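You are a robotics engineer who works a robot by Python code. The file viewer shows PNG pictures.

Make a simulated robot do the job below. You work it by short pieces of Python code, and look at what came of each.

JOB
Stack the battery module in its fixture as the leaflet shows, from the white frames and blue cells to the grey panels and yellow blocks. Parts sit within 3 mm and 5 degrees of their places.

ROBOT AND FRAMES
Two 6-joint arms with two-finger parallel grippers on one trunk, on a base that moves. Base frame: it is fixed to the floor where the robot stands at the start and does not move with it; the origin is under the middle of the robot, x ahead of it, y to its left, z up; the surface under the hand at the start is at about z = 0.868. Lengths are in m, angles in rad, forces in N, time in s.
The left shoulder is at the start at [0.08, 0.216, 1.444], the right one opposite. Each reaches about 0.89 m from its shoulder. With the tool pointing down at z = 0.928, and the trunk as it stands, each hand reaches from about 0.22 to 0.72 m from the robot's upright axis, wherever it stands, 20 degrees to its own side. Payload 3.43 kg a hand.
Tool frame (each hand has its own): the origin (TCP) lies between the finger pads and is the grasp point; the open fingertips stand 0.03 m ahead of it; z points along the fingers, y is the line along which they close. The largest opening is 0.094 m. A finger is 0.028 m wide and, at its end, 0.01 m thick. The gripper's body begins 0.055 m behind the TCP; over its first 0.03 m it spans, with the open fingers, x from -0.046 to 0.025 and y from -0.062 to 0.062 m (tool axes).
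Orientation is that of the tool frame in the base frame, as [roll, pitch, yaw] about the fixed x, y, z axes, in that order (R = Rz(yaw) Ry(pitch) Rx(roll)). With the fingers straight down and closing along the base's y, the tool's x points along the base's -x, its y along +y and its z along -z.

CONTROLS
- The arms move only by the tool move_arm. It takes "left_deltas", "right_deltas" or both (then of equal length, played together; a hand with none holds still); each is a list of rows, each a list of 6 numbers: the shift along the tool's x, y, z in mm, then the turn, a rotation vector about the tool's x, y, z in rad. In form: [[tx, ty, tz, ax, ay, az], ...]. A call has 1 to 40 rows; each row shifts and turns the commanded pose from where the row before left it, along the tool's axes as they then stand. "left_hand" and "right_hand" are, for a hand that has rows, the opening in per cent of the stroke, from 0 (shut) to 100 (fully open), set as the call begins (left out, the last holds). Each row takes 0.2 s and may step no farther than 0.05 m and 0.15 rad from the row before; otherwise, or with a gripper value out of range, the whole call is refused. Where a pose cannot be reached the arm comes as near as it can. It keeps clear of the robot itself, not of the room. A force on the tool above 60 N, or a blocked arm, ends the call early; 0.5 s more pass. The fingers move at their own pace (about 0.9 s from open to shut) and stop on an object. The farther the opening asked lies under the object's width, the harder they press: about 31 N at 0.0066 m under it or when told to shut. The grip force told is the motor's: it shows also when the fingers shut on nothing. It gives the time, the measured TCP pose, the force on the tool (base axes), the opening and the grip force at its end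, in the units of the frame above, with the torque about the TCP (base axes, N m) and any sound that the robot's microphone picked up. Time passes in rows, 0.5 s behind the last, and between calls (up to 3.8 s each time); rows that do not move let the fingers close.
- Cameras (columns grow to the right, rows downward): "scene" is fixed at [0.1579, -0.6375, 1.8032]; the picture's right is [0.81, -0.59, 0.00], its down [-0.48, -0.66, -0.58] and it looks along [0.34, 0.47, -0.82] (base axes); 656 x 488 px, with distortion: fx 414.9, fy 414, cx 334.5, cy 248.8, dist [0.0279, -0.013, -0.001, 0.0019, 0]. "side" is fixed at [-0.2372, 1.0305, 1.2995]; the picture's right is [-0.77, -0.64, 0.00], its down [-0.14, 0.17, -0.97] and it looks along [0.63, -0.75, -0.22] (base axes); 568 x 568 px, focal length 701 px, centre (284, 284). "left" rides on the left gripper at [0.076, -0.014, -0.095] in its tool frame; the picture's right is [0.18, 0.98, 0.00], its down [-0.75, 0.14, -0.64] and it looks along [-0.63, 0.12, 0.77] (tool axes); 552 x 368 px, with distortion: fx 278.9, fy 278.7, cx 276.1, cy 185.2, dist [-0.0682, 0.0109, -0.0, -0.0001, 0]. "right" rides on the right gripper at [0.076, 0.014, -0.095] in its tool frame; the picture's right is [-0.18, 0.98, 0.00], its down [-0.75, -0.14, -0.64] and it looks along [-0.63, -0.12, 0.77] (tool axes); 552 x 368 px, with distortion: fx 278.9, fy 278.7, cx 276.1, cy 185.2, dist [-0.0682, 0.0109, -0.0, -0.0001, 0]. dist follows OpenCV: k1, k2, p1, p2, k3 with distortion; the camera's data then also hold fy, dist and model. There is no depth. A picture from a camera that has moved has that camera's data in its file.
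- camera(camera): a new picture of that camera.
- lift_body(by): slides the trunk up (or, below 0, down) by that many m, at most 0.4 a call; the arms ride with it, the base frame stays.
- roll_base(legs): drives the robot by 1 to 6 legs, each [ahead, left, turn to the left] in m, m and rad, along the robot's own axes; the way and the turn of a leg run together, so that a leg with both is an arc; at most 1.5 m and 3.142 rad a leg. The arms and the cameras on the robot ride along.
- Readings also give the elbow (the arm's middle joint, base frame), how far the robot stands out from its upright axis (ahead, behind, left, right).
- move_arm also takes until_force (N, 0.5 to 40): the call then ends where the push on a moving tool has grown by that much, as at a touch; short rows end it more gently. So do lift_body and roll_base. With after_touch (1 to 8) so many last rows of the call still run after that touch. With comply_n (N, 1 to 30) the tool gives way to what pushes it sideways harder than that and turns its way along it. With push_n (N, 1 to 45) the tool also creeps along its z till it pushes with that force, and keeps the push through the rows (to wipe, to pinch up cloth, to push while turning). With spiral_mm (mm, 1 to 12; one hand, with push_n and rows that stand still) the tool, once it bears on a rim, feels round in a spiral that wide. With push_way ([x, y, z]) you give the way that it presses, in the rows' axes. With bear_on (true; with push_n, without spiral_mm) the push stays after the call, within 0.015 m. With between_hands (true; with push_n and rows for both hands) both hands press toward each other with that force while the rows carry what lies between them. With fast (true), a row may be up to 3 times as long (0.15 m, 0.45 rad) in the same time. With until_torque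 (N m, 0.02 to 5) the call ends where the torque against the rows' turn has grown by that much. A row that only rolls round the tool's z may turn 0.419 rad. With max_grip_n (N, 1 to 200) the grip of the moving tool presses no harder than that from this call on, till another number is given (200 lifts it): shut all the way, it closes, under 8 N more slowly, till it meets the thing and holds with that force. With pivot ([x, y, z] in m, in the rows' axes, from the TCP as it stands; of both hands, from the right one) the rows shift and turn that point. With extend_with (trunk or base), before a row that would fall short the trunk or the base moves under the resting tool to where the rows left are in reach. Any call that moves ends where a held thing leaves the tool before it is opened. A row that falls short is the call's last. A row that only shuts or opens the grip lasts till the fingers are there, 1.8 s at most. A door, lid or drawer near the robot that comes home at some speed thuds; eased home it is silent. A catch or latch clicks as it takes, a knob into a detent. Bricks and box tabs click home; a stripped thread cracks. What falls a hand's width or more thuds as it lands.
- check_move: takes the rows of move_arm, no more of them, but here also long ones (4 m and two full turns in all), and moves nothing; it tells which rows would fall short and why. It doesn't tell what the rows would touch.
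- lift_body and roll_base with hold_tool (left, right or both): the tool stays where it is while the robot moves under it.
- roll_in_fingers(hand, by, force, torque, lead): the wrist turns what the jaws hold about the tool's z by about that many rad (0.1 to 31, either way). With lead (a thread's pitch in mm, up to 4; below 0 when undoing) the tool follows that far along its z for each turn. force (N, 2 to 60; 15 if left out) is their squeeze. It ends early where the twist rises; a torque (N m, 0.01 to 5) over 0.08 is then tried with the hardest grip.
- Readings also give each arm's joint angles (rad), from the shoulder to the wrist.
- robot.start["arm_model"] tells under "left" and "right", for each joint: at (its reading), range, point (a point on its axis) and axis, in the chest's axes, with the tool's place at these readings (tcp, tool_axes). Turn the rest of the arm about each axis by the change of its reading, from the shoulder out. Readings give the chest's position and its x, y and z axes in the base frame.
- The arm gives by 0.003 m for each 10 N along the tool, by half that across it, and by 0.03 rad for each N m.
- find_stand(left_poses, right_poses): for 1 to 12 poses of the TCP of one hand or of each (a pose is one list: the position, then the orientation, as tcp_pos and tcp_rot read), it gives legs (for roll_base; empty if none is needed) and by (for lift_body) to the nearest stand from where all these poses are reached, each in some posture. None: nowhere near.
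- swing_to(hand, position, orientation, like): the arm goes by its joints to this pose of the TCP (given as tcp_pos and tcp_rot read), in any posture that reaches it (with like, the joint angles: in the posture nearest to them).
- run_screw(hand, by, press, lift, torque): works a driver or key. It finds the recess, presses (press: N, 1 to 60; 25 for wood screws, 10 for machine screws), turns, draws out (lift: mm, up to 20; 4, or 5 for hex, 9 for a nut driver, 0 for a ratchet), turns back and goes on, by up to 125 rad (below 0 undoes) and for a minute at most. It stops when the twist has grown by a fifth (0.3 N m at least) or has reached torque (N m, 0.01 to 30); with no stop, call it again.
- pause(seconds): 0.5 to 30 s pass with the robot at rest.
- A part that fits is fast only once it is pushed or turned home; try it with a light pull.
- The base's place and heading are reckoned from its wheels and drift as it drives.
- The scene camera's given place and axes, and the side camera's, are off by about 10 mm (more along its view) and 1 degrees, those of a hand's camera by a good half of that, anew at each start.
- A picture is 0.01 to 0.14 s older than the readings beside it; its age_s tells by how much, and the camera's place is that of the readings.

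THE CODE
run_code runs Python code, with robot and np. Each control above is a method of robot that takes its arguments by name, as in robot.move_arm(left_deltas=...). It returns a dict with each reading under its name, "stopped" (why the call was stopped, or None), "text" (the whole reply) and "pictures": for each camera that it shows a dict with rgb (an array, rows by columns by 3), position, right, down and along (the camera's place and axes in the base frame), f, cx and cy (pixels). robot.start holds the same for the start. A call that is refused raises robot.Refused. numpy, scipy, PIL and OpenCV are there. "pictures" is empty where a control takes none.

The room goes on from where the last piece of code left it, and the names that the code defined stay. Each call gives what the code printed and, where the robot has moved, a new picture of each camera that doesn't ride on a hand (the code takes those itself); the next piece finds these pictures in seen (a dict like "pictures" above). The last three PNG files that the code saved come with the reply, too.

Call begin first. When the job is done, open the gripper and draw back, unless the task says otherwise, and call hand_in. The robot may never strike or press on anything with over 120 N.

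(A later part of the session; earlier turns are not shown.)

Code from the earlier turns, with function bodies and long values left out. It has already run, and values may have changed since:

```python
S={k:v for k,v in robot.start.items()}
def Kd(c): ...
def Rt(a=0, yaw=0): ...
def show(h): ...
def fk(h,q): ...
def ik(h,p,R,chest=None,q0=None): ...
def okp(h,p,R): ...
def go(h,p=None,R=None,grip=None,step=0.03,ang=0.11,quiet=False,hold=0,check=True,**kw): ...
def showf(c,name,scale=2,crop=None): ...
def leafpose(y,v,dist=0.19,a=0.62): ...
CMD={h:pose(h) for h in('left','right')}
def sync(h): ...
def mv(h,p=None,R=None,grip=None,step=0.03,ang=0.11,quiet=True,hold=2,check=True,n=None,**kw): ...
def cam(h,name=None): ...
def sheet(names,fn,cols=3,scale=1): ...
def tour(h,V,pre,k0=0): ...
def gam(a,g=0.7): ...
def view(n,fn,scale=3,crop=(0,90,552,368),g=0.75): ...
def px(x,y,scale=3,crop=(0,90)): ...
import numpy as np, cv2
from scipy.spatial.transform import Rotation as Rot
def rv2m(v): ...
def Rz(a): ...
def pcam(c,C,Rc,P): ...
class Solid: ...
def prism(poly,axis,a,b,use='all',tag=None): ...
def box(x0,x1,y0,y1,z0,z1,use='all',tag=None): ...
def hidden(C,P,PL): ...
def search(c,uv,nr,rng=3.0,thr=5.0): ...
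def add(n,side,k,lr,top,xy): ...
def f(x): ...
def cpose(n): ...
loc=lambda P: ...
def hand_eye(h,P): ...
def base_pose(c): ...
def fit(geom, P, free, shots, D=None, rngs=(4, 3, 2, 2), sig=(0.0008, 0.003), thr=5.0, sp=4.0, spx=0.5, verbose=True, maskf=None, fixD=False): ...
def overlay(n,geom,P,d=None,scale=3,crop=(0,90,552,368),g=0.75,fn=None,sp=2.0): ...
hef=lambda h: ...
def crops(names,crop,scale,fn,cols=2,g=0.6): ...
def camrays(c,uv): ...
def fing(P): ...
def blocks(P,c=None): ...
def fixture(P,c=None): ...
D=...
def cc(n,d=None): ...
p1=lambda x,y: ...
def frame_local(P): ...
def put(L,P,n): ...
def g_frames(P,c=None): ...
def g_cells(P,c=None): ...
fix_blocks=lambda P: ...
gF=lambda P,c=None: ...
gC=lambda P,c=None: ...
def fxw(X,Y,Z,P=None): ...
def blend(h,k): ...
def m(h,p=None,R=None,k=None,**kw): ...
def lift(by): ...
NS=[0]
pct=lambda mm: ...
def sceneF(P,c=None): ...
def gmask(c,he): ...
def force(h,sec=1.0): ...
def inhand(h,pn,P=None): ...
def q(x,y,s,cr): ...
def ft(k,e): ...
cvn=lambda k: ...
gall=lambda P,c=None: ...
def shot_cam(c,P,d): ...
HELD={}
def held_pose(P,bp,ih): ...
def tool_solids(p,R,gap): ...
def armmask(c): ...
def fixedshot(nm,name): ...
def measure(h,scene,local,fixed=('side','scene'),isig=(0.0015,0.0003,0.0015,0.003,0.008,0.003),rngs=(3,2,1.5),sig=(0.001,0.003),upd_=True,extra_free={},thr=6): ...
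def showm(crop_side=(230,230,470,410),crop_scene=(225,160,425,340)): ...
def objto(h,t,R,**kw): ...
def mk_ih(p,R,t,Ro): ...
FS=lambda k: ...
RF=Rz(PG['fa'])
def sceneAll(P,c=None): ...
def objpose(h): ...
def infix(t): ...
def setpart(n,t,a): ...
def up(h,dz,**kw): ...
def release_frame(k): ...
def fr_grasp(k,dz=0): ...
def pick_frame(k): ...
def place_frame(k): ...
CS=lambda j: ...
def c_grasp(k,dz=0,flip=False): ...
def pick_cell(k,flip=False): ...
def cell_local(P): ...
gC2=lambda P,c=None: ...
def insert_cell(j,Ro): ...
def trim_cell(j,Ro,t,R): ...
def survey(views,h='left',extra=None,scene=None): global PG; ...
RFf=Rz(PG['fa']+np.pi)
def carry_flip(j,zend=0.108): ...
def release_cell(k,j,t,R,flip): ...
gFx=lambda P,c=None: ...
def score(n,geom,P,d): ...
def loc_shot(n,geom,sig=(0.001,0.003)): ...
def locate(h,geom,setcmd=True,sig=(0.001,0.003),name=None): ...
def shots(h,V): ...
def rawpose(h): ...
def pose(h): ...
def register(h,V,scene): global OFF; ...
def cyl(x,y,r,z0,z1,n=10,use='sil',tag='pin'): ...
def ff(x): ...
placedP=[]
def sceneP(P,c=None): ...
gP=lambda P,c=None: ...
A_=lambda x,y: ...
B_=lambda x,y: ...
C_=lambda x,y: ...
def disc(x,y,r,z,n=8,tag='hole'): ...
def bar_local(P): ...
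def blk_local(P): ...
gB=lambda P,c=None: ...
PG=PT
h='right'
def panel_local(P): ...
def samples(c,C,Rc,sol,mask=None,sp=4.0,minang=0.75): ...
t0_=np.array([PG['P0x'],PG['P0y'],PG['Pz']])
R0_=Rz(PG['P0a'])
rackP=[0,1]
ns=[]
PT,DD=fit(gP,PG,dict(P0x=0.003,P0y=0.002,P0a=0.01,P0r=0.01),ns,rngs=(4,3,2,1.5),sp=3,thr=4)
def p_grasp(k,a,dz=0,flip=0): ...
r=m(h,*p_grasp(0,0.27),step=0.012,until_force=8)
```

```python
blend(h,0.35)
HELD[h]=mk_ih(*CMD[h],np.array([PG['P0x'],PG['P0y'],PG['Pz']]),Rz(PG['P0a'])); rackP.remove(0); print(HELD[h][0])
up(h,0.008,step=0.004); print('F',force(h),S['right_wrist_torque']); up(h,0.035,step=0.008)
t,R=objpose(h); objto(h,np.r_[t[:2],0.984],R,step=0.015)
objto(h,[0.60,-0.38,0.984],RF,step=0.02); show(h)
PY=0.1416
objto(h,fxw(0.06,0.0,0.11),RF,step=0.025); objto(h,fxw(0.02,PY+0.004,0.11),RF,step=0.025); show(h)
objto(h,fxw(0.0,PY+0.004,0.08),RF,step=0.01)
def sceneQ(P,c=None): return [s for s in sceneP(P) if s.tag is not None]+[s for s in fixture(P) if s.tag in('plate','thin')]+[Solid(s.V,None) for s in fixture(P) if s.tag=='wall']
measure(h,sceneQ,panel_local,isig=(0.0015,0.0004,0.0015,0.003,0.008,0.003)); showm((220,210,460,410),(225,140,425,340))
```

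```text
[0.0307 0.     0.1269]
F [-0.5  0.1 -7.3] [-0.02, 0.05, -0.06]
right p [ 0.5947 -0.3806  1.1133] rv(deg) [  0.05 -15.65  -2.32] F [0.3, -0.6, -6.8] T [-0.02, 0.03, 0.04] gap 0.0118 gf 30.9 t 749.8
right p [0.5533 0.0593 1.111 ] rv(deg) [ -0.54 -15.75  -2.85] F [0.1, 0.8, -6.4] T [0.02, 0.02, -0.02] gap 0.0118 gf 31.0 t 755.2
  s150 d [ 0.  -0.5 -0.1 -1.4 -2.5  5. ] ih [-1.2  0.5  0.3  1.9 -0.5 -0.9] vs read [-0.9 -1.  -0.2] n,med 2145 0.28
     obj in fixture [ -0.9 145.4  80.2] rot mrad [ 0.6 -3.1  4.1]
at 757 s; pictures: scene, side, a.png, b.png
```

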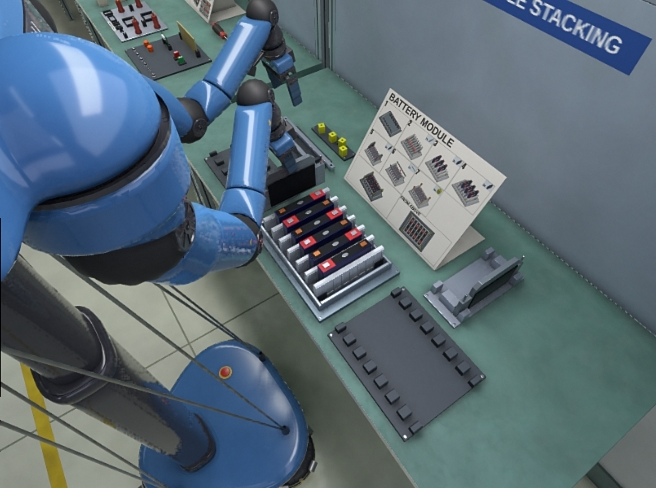

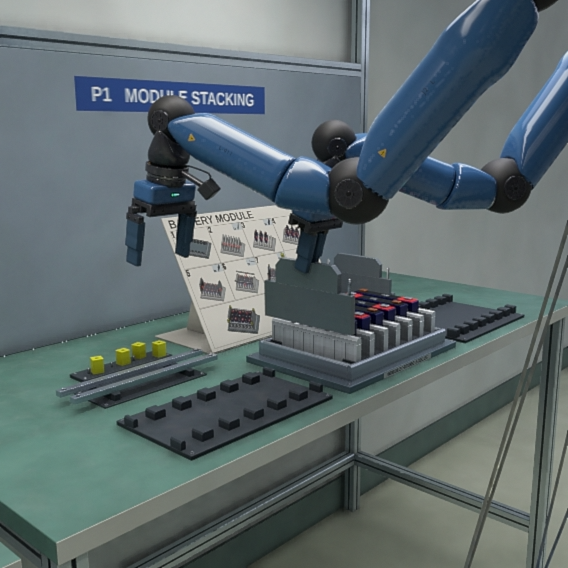

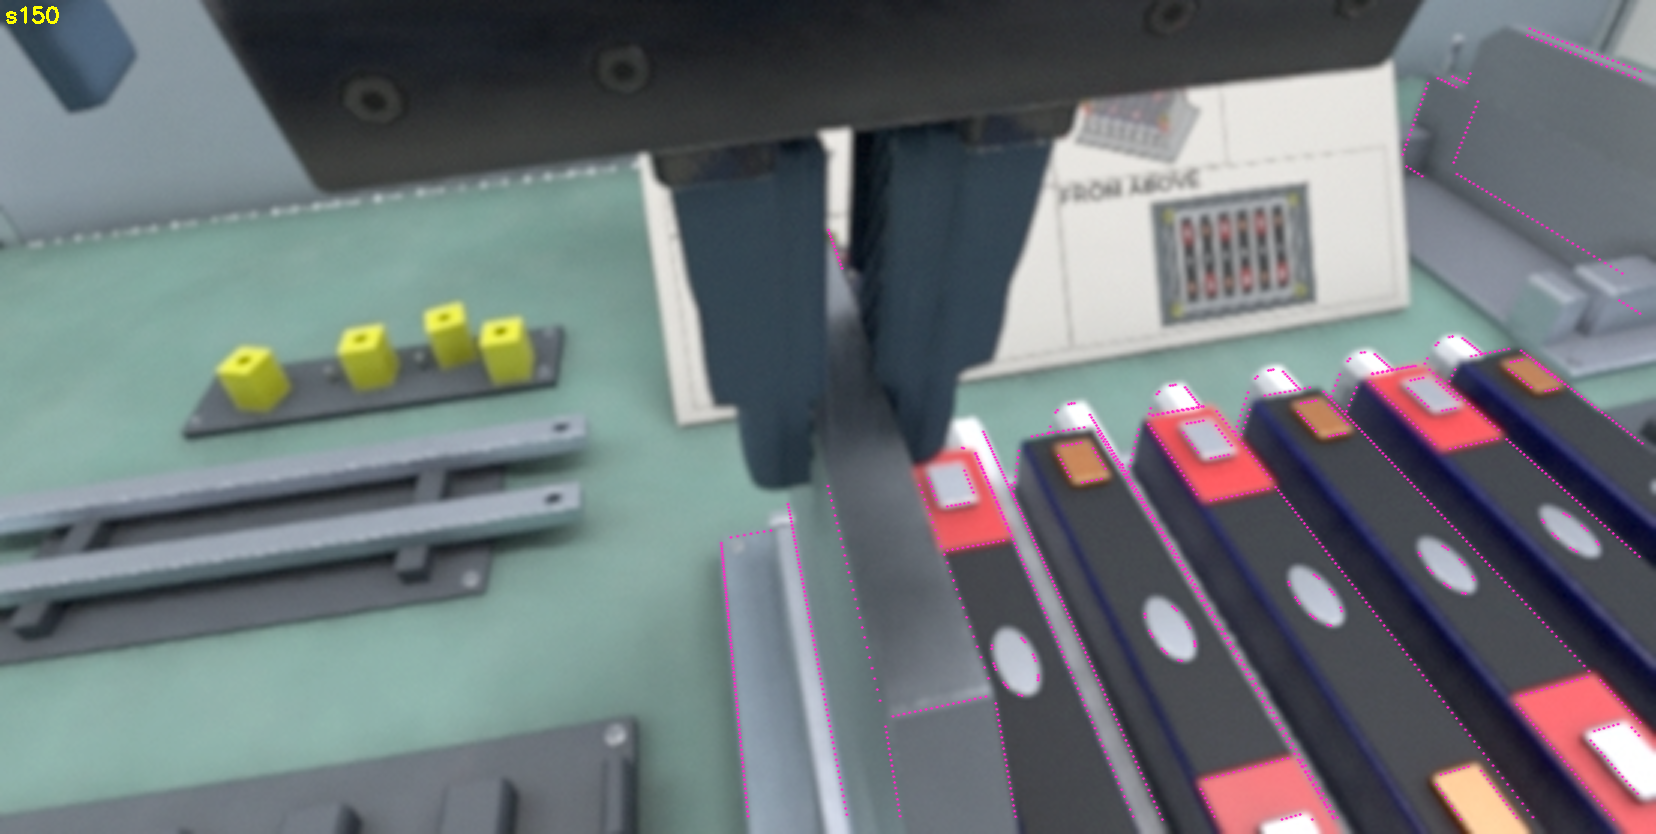

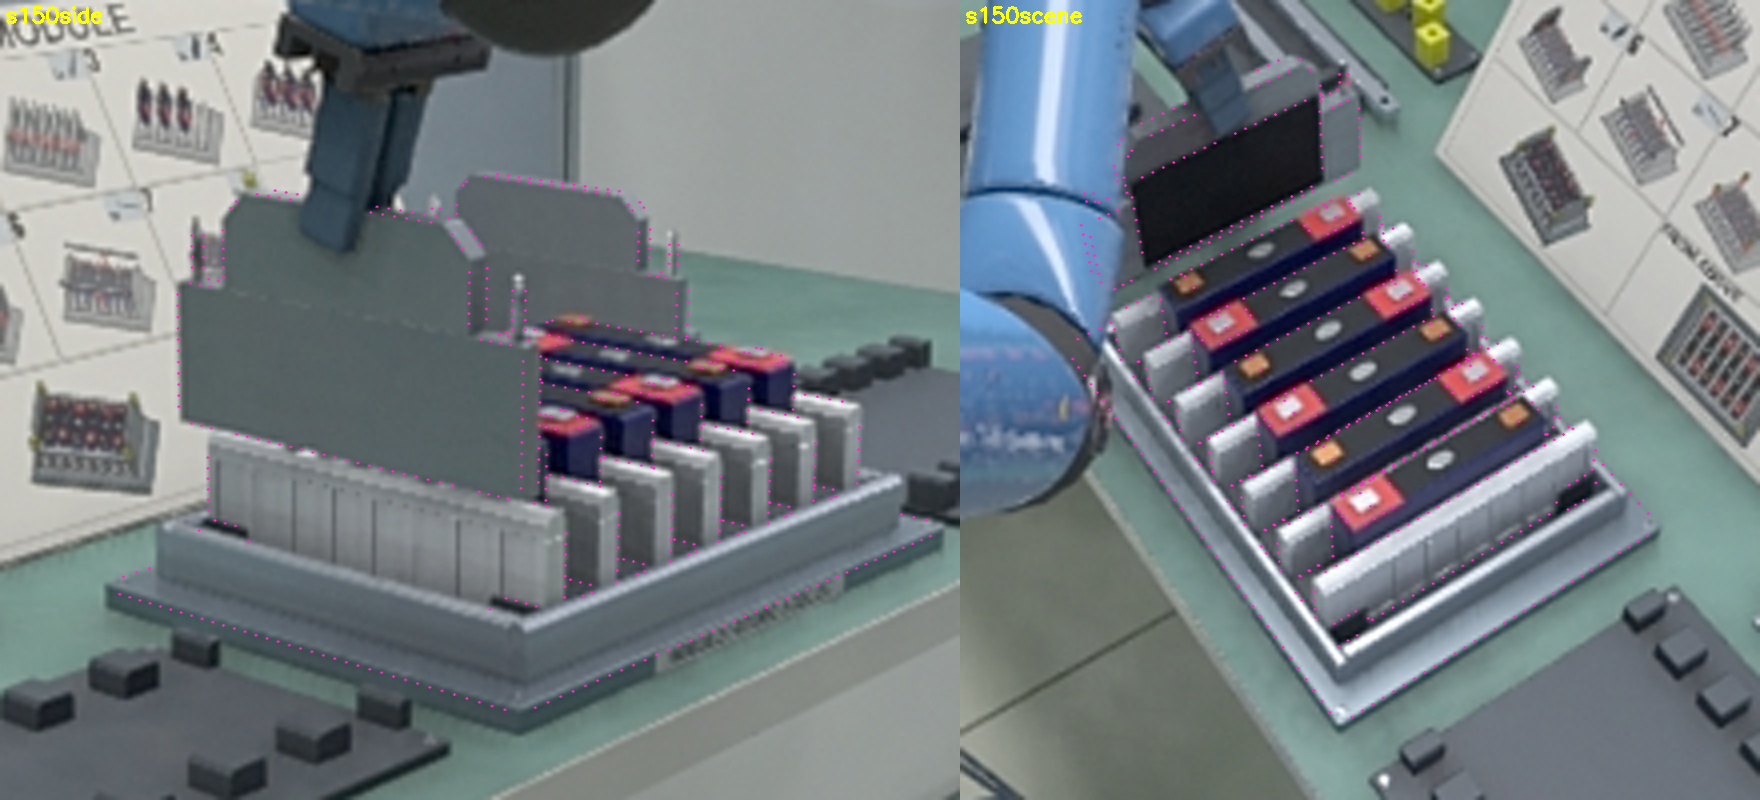

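```python
ISP=(0.0006,0.0003,0.0006,0.0015,0.004,0.0015)
def insert_panel(sg,Ro,h='right'):
    Y=sg*PY
    r=objto(h,fxw(0,Y+sg*0.002,0.035),Ro,step=0.008,until_force=6); assert not r['stopped']
    objto(h,fxw(0,Y,0.032),Ro)
    for i in range(5):
        t,R=measure(h,sceneQ,panel_local,isig=ISP)
        e=infix(t)-[0,Y*1000,0]; rv=Rot.from_matrix(R@Ro.T).as_rotvec()
        if abs(e[0])<1.0 and abs(e[1])+abs(rv[2])*100<0.9: break
        objto(h,fxw(0,Y,0.032),Ro)
    r=objto(h,fxw(0,Y,-0.005),Ro,step=0.004,until_force=7); show(h)
    t,R=measure(h,sceneQ,panel_local,isig=ISP)
    return t,R
t,R=insert_panel(1,RF); showm((220,210,460,410),(225,140,425,340))
```

```text
s151 d [ 0.4 -0.2  1.   0.3 -1.8 -2.9] ih [-0.3  0.3 -0.1  2.   2.2  0.9] vs read [-0.9 -1.8 -1.3] n,med 2033 0.24
     obj in fixture [  0.4 141.7  32.9] rot mrad [ 2.4  0.4 -2. ]
STOPPED: stopped in row 12 (right hand): the force on the tool changed by as much as was asked; the commanded pose now lies on the row's line, as far along as the tool got
right p [0.5317 0.0565 1.0041] rv(deg) [ -0.85 -15.57  -2.72] F [0.7, -0.1, -4.0] T [-0.02, 0.21, 0.08] gap 0.0118 gf 31.1 t 763.1
  s152 d [ 0.6  0.1  0.5 -3.3  5.1  3.2] ih [-0.   0.   0.1 -0.4 -1.6  1.2] vs read [0.6 0.1 0.5] n,med 1908 0.34
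     obj in fixture [ -2.1 141.6   0.3] rot mrad [-8.3  5.1 -1.3]
at 763 s; pictures: scene, side, a.png, b.png
```

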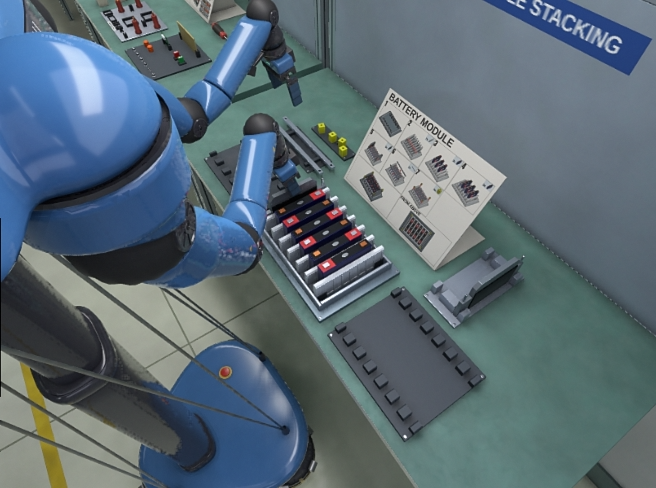

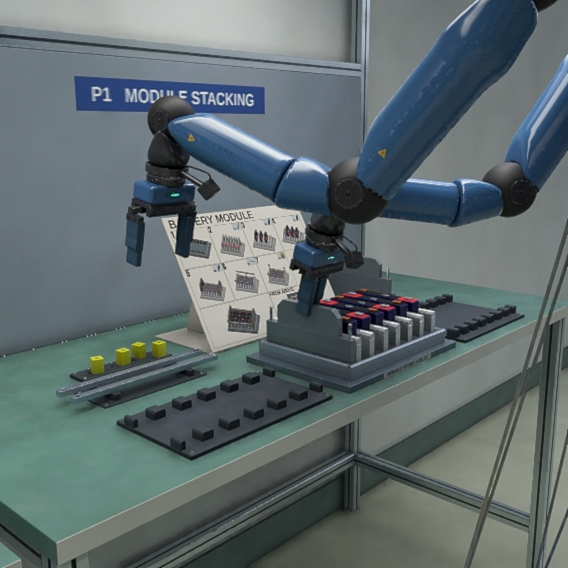

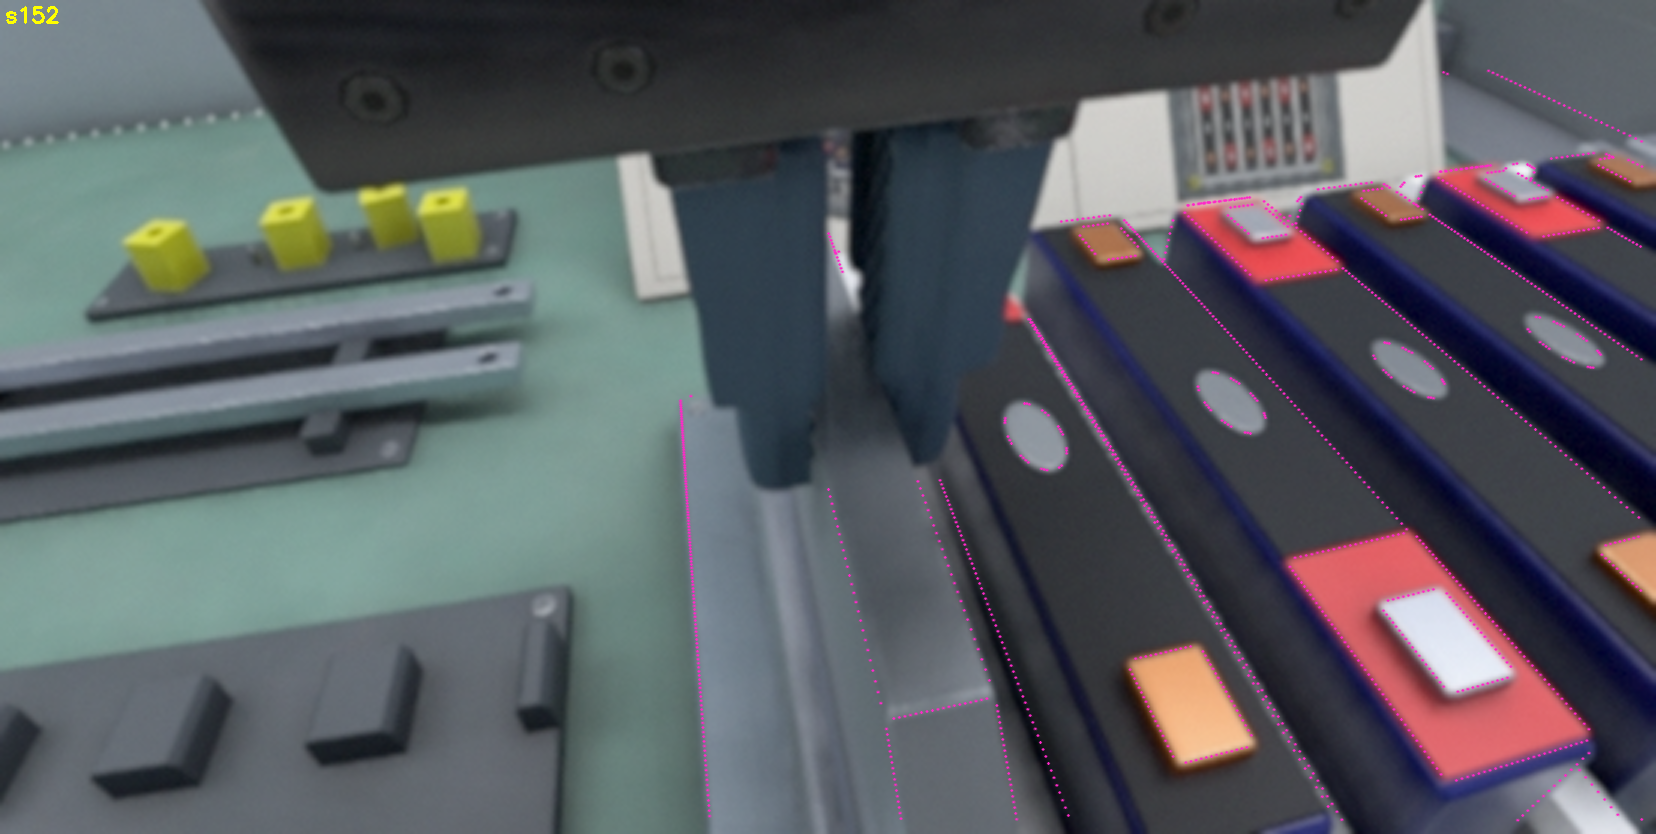

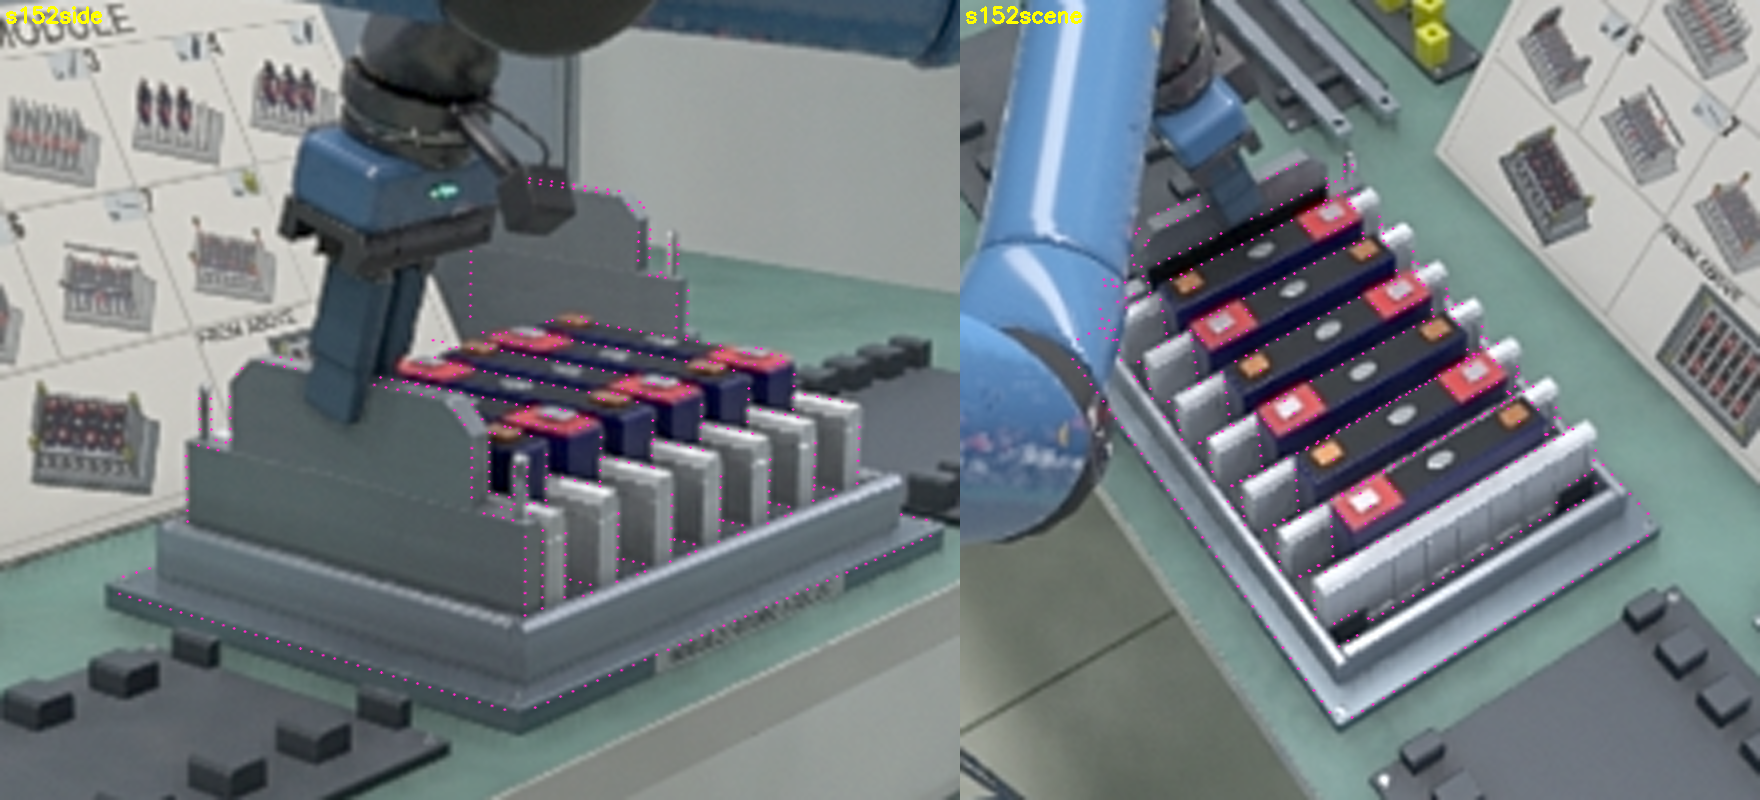

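```python
def trim_panel(sg,Ro,t,R,h='right',X=0.0,tol=0.6):
    for i in range(4):
        e=infix(t+R[:,2]*0.06)-[X*1000,sg*PY*1000,60]; print('   err',e.round(1))
        if abs(e[0])<tol: break
        objto(h,fxw(X,sg*PY,0.0025),Ro); t,R=measure(h,sceneQ,panel_local,isig=ISP)
        objto(h,fxw(X,sg*PY,-0.004),Ro,step=0.002,until_force=7)
        t,R=measure(h,sceneQ,panel_local,isig=ISP)
    return t,R
t,R=trim_panel(1,RF,t,R); show(h)
```

```text
err [-1.8  0.5  0.3]
  s153 d [ 0.2 -1.   0.   5.7  0.5  0.3] ih [ 0.3 -0.2 -0.3 -0.3 -0.9  0.1] vs read [-0.8 -1.7 -0.3] n,med 1971 0.31
     obj in fixture [  0.4 141.2   2.2] rot mrad [ 5.3 -0.2  0.4]
STOPPED: stopped in row 7 (right hand): the force on the tool changed by as much as was asked; the commanded pose now lies on the row's line, as far along as the tool got
  s154 d [-1.2 -0.4 -0.7  0.7 -0.5  2.5] ih [-0.1  0.1 -0.  -0.1  1.   1.3] vs read [-1.2 -0.4 -0.7] n,med 1963 0.31
     obj in fixture [  0.2 141.5   0.3] rot mrad [ 5.3 -0.3  1.1]
   err [ 0.2 -0.4  0.3]
right p [0.5347 0.0551 1.0055] rv(deg) [ -0.28 -15.58  -2.7 ] F [0.7, 1.9, -3.5] T [0.13, 0.1, 0.01] gap 0.0118 gf 31.2 t 766.4
at 766 s; pictures: scene, side
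```

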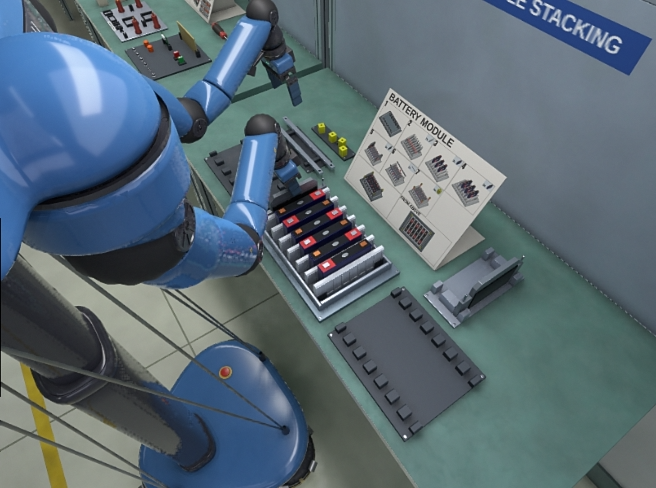

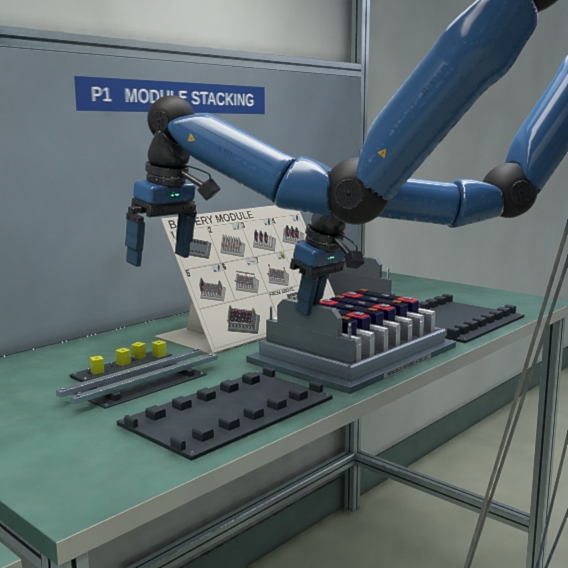

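```python
m(h,grip=pct(22),hold=4); up(h,0.025,step=0.006); up(h,0.04,step=0.02)
tt=t+R[:,2]*0.06; tt[2]=PG['fz']; setpart('P0',tt,PG['fa']); placedP.append(0)
m(h,(0.60,-0.10,1.10),Rt(0.3,0)); m(h,(0.70,-0.38,1.16),Rt(0.3,0)); m(h,(0.73,-0.445,1.22),Rt(0.25,0))
m('left',(0.70,0.30,1.20),Rt(0.35,0))
lift(-0.15); show('right'); show('left')
m(h,*p_grasp(1,0,0.055),grip=pct(34)); locate(h,sceneP); m(h,*p_grasp(1,0,0.035)); _,n=locate(h,sceneP,sig=(0.0007,0.002)); overlay(n,sceneP,PG,D[n],fn='a.png',g=0.6)
```

```text
trunk [-0.688, 0.152] None
right p [ 0.7298 -0.4433  1.073 ] rv(deg) [  0.04 -14.15   0.03] F [0.6, -0.5, -0.2] T [0.0, 0.0, 0.01] gap 0.0218 gf 0.0 t 783.2
left p [0.6995 0.3009 1.049 ] rv(deg) [ -0.09 -19.88   0.01] F [-0.4, 0.5, 0.2] T [0.02, 0.0, 0.02] gap 0.0938 gf 0.1 t 783.2
  s155 loc d [ 0.   0.6 -1.1 -0.8 -0.4  2. ] vs reading [ 0.4  0.1 -1.8] n,med,score 100 0.26 54
  s156 loc d [-0.6 -1.6  0.3 -2.2  0.5 -1. ] vs reading [ 0.3  1.  -0.3] n,med,score 105 0.27 50
at 785 s; pictures: scene, side, a.png
```

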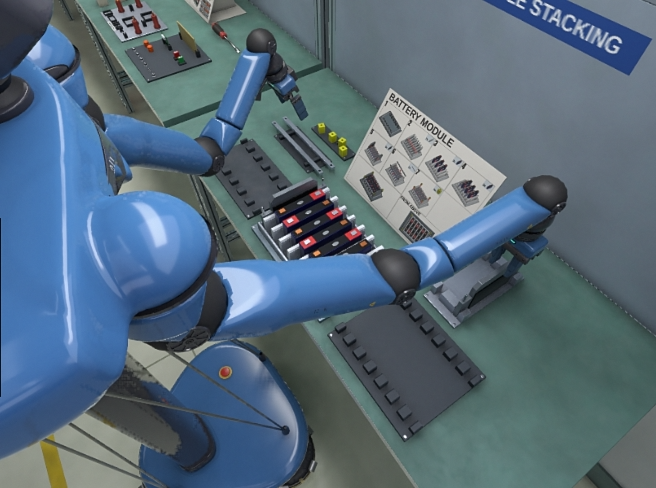

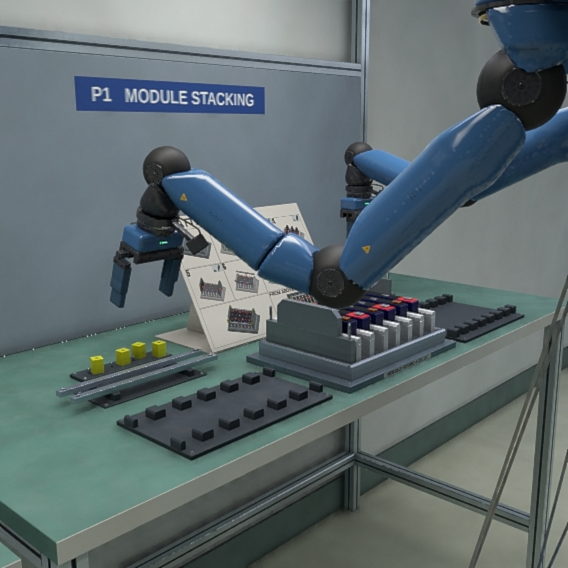

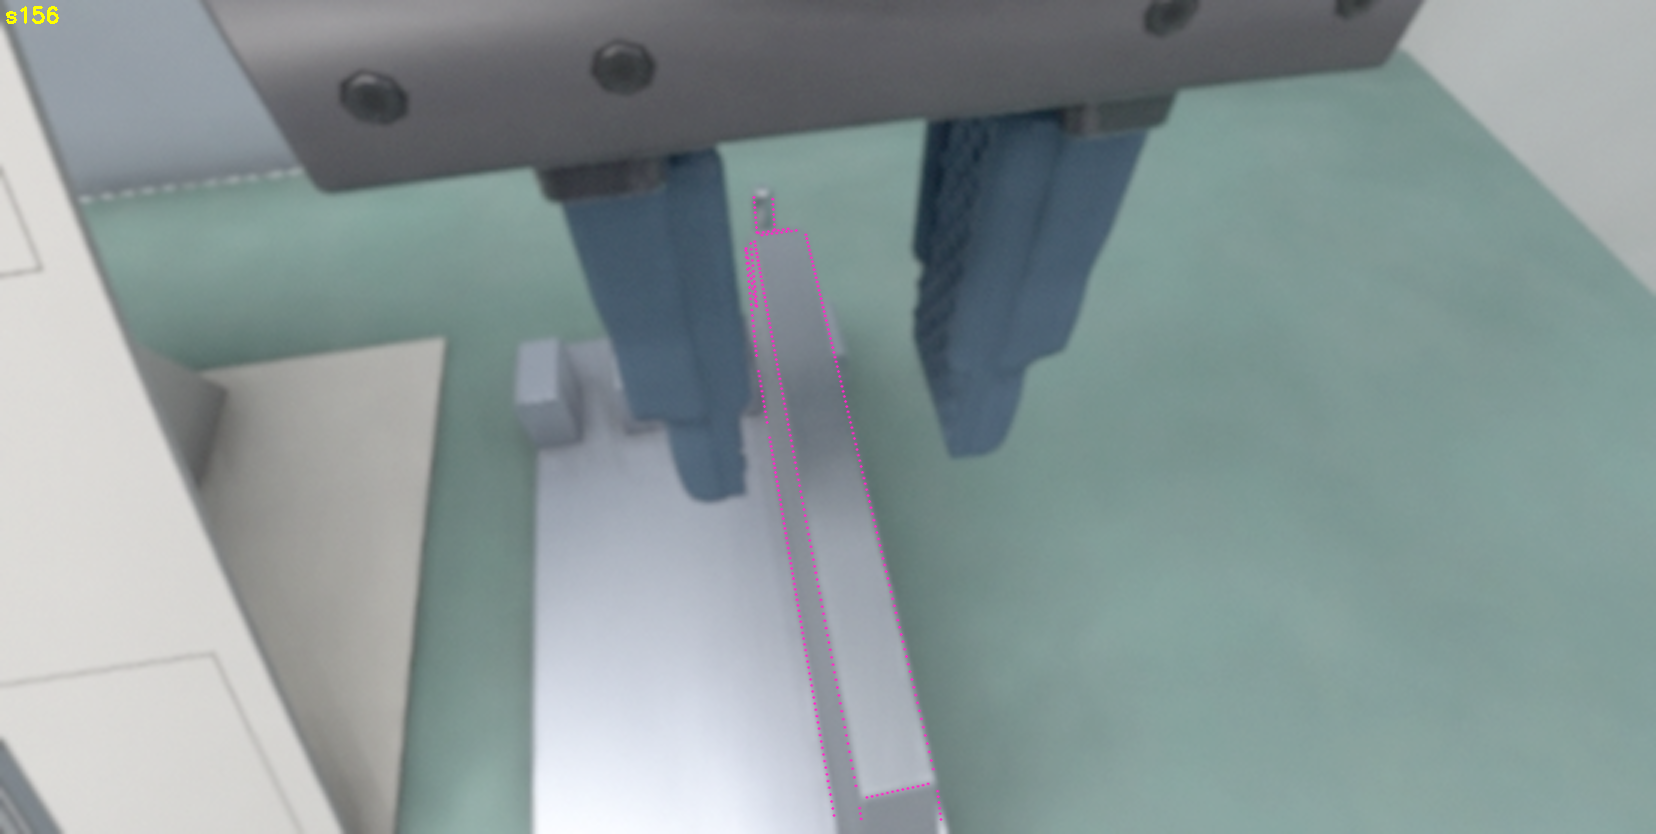

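```python
r=m(h,*p_grasp(1,0,0.001),step=0.012,until_force=8); assert not r['stopped']
m(h,grip=0,hold=5); show(h); assert 0.011<S['right_finger_gap']<0.0128
blend(h,0.35)
HELD[h]=mk_ih(*CMD[h],np.array([PG['P1x'],PG['P1y'],PG['Pz']]),Rz(PG['P1a'])); rackP.remove(1); print(HELD[h][0])
up(h,0.008,step=0.004); print('F',force(h),S['right_wrist_torque']); up(h,0.04,step=0.008); show(h)
lift(0.075); objto(h,[0.70,-0.44,0.97],RF,step=0.02); lift(0.075); show(h)
objto(h,[0.66,-0.44,0.97],RF,step=0.02)
objto(h,[0.55,-0.42,0.917],RF,step=0.02); show(h)
measure(h,sceneQ,panel_local,isig=(0.0015,0.0004,0.0015,0.003,0.008,0.003),upd_=False); showm((330,200,568,400),(300,230,500,430))
```

```text
right p [ 0.776  -0.4475  0.9984] rv(deg) [-0.44 -0.05 -2.73] F [0.7, -2.7, 1.0] T [-0.23, 0.01, 0.02] gap 0.0121 gf 31.3 t 790.2
[0.0008 0.     0.1294]
F [ 0.6 -0.2 -6.9] [-0.05, 0.02, -0.03]
right p [ 0.7762 -0.4485  1.0468] rv(deg) [ 0.09 -0.06 -2.73] F [-0.2, -0.7, -6.4] T [-0.01, 0.01, 0.02] gap 0.0121 gf 31.6 t 795.0
trunk [-0.763, 0.077] None
Traceback (most recent call last):
  File "code64", line 7, in <module>
    lift(0.075); objto(h,[0.70,-0.44,0.97],RF,step=0.02); lift(0.075); show(h)
                 ~~~~~^^^^^^^^^^^^^^^^^^^^^^^^^^^^^^^^^^
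  File "code27", line 53, in objto
    ih=HELD[h]; Rr=R@ih[1].T; return m(h,t-Rr@ih[0],Rr,**kw)
                                     ~^^^^^^^^^^^^^^^^^^^^^^
  File "code23", line 6, in m
    p0,R0=CMD[h]; r=mv(h,p,R,**kw); p1,R1=CMD[h]
                    ~~^^^^^^^^^^^^
  File "code12", line 11, in mv
    if 'every row is in reach' not in t: raise RuntimeError(t)
                                         ^^^^^^^^^^^^^^^^^^^^^
RuntimeError: right hand would fall short: row 4, 5, 6 (row 4: joint 5 at its end (1 is at the shoulder); short by 0.011 m and 0.0 rad; the last pose is in reach with the trunk moved by 0.05 m; with extend_with the robot looks for a place from which the rows are in reach)
at 798 s; pictures: scene, side
```

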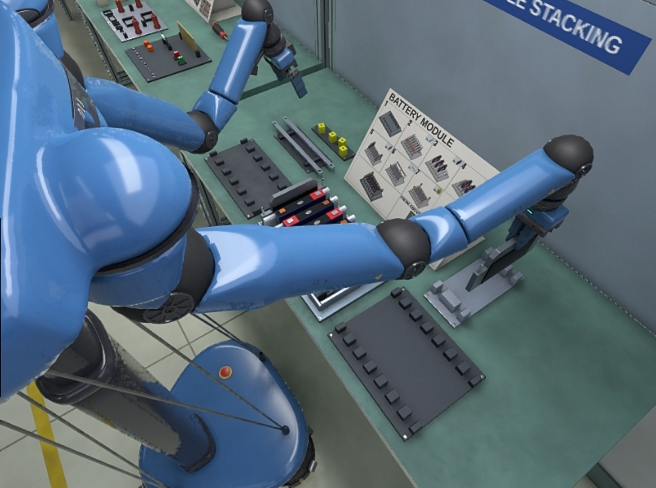

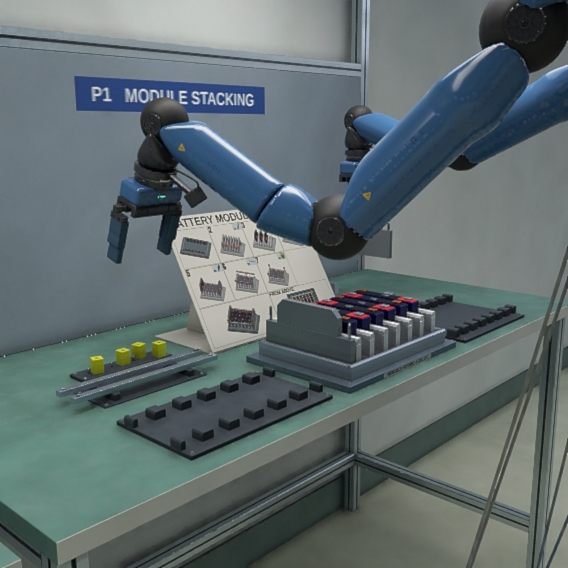

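```python
lift(0.075); show(h)
objto(h,[0.66,-0.44,0.955],RF,step=0.02)
objto(h,[0.56,-0.42,0.914],RF,step=0.02); show(h)
objto(h,[0.56,-0.41,0.914],Rz(1.35),ang=0.09); objto(h,[0.55,-0.39,0.914],Rz(2.72),ang=0.09); show(h)
objto(h,[0.535,-0.28,0.912],RFf,step=0.015); show(h); print(S['right_joint angles'])
measure(h,sceneQ,panel_local,isig=(0.0015,0.0004,0.0015,0.003,0.008,0.003)); showm((260,200,500,400),(260,190,460,390))
```

```text
trunk [-0.838, 0.002] None
right p [ 0.7745 -0.4474  1.1953] rv(deg) [ 0.09 -0.06 -2.73] F [0.9, -0.4, -7.3] T [0.01, 0.01, 0.02] gap 0.0121 gf 31.3 t 800.0
right p [ 0.5593 -0.4222  1.0433] rv(deg) [-0.15  0.   -2.22] F [-0.1, 0.5, -7.3] T [0.0, -0.03, -0.02] gap 0.0121 gf 31.3 t 804.7
right p [ 0.55   -0.39    1.0434] rv(deg) [ -0.22   0.5  155.64] F [0.1, -0.1, -7.6] T [0.01, 0.03, 0.01] gap 0.0121 gf 31.3 t 813.8
right p [ 0.534  -0.2799  1.0392] rv(deg) [ -0.18  -0.05 177.36] F [-0.5, -0.2, -7.1] T [-0.03, 0.01, -0.01] gap 0.0121 gf 31.3 t 816.2
[-0.131, 0.133, 0.0, 1.857, 0.0, -1.986, -2.962]
  s157 d [ 0.7 -0.3  0.7 -1.9  3.4  3.1] ih [ 0.3 -0.3 -1.1 -2.5  1.4  0.5] vs read [ 0.8 -0.4  1.8] n,med 1717 0.26
     obj in fixture [  13.  -193.9   36.5] rot mrad [   -1.2     1.3 -3139.4]
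at 816 s; pictures: scene, side, a.png, b.png
```

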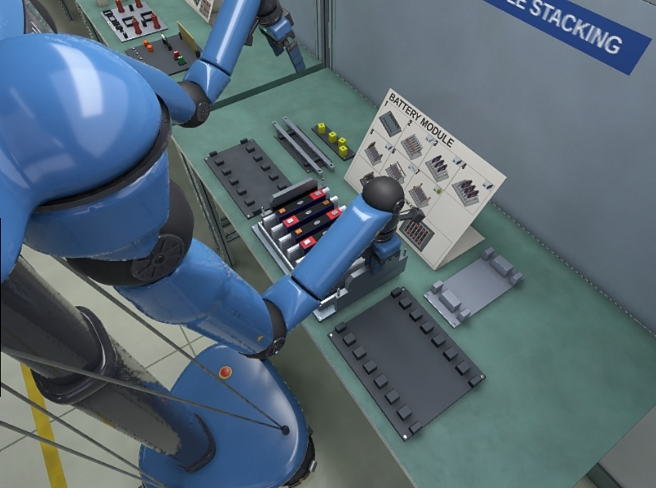

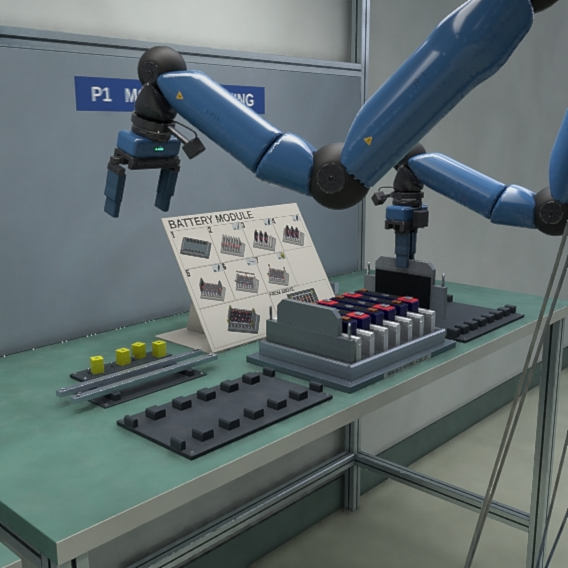

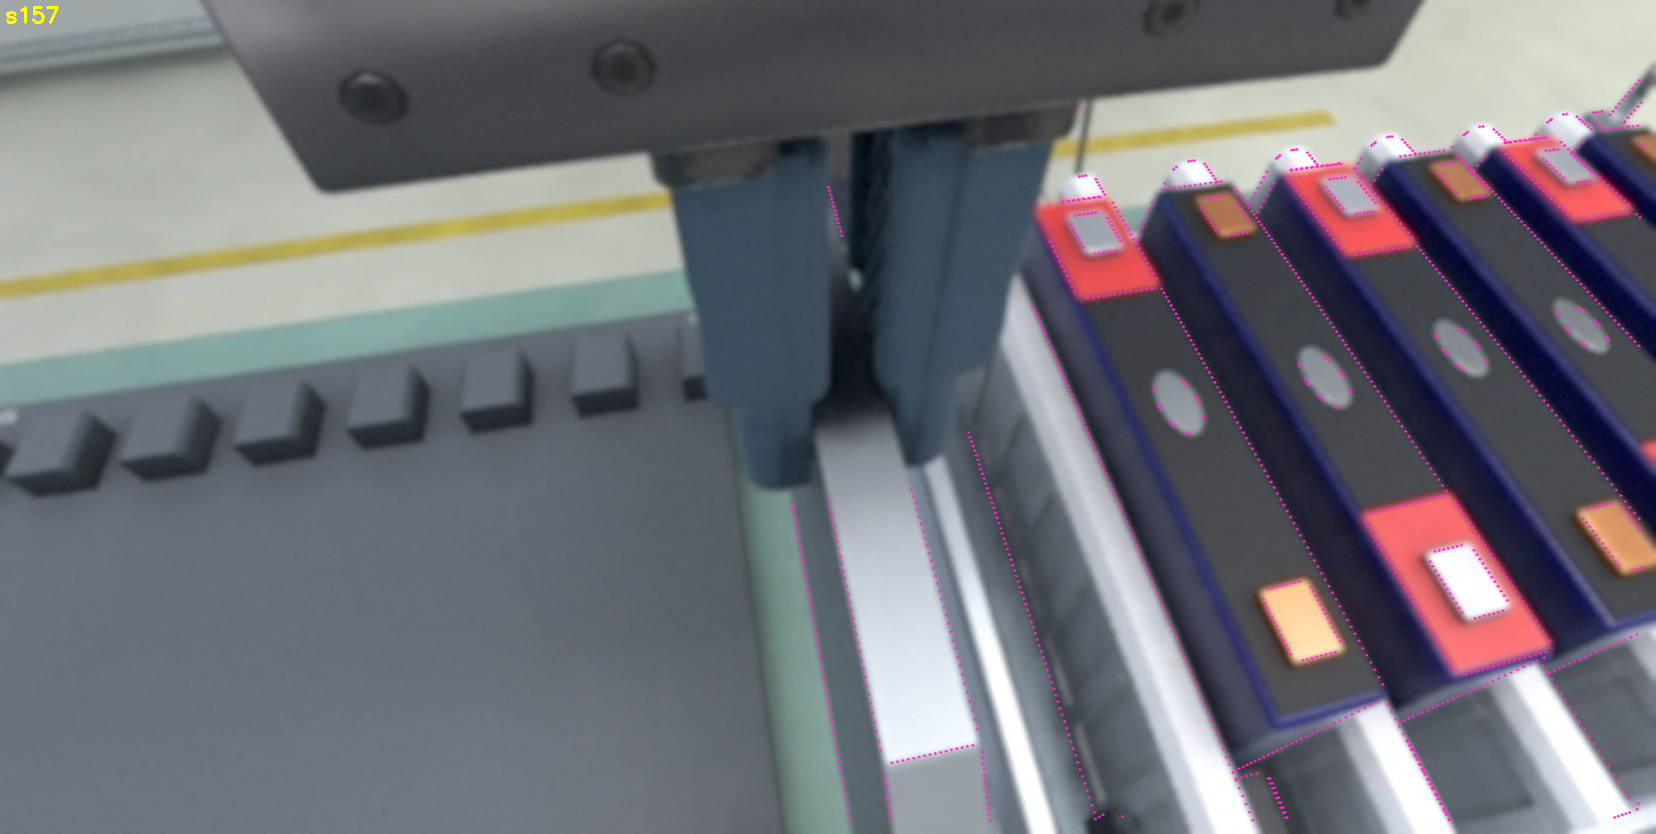

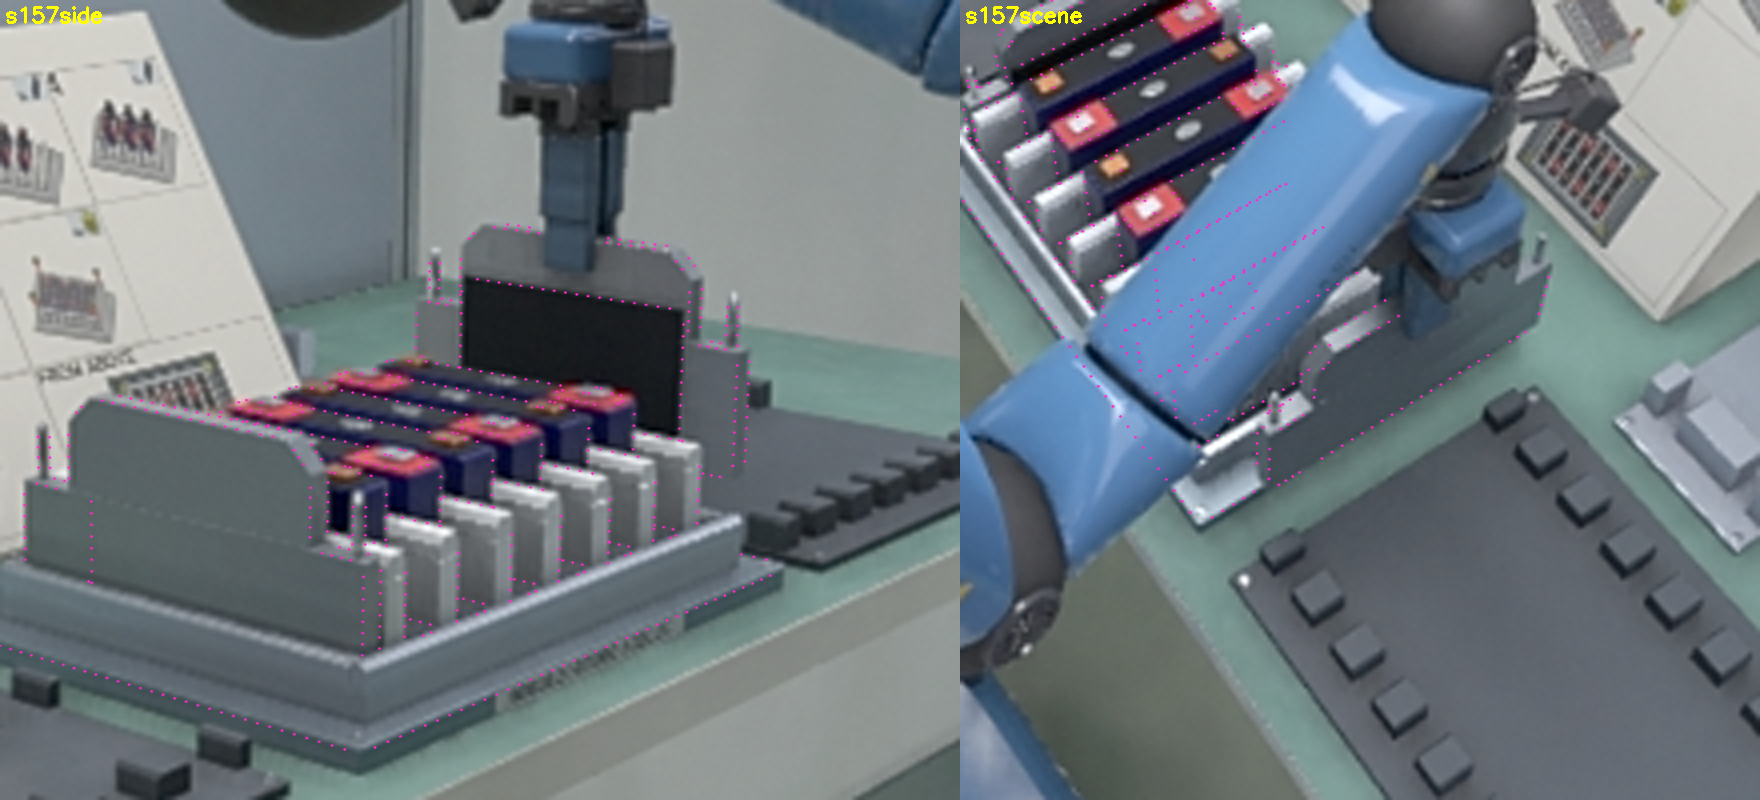

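```python
import inspect
print(h); show('right'); print(infix(objpose('right')[0]))
```

```text
right
right p [ 0.534  -0.2799  1.0392] rv(deg) [ -0.18  -0.05 177.36] F [-0.5, -0.2, -7.1] T [-0.03, 0.01, -0.01] gap 0.0121 gf 31.3 t 816.2
[  13.  -193.9   36.5]
at 816 s; pictures: none, as the robot has not moved
```

```python
t,R=insert_panel(-1,RFf)
showm((150,150,450,450),(200,100,500,350))
```

```text
s158 d [ 0.1 -0.  -0.   3.3 -0.2  1.2] ih [-0.2  0.1  0.7  0.3  0.8  0.5] vs read [0.6 0.8 0.1] n,med 1902 0.36
     obj in fixture [   0.3 -141.3   32.6] rot mrad [    1.3     4.9 -3139.9]
STOPPED: stopped in row 12 (right hand): the force on the tool changed by as much as was asked; the commanded pose now lies on the row's line, as far along as the tool got
right p [ 0.5239 -0.2274  1.0042] rv(deg) [ -0.    -0.05 177.36] F [-0.9, 0.0, -6.2] T [-0.02, -0.04, -0.02] gap 0.0121 gf 31.1 t 822.7
  s159 d [ 0.3 -0.1 -0.9  2.1  2.   2.1] ih [-0.   0.1 -0.9 -0.   1.2  0.8] vs read [ 0.3 -0.1 -0.9] n,med 1696 0.34
     obj in fixture [   0.4 -141.3   -1.4] rot mrad [    2.5     7.6 -3140.4]
Traceback (most recent call last):
  File "code67", line 2, in <module>
    showm((150,150,450,450),(200,100,500,350))
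    ~~~~~^^^^^^^^^^^^^^^^^^^^^^^^^^^^^^^^^^^^^
  File "code27", line 51, in showm
    if ims: save(np.hstack(ims),'b.png')
                 ~~~~~~~~~^^^^^
ValueError: all the input array dimensions except for the concatenation axis must match exactly, but along dimension 0, the array at index 0 has size 1200 and the array at index 1 has size 1000
at 823 s; pictures: scene, side, a.png
```

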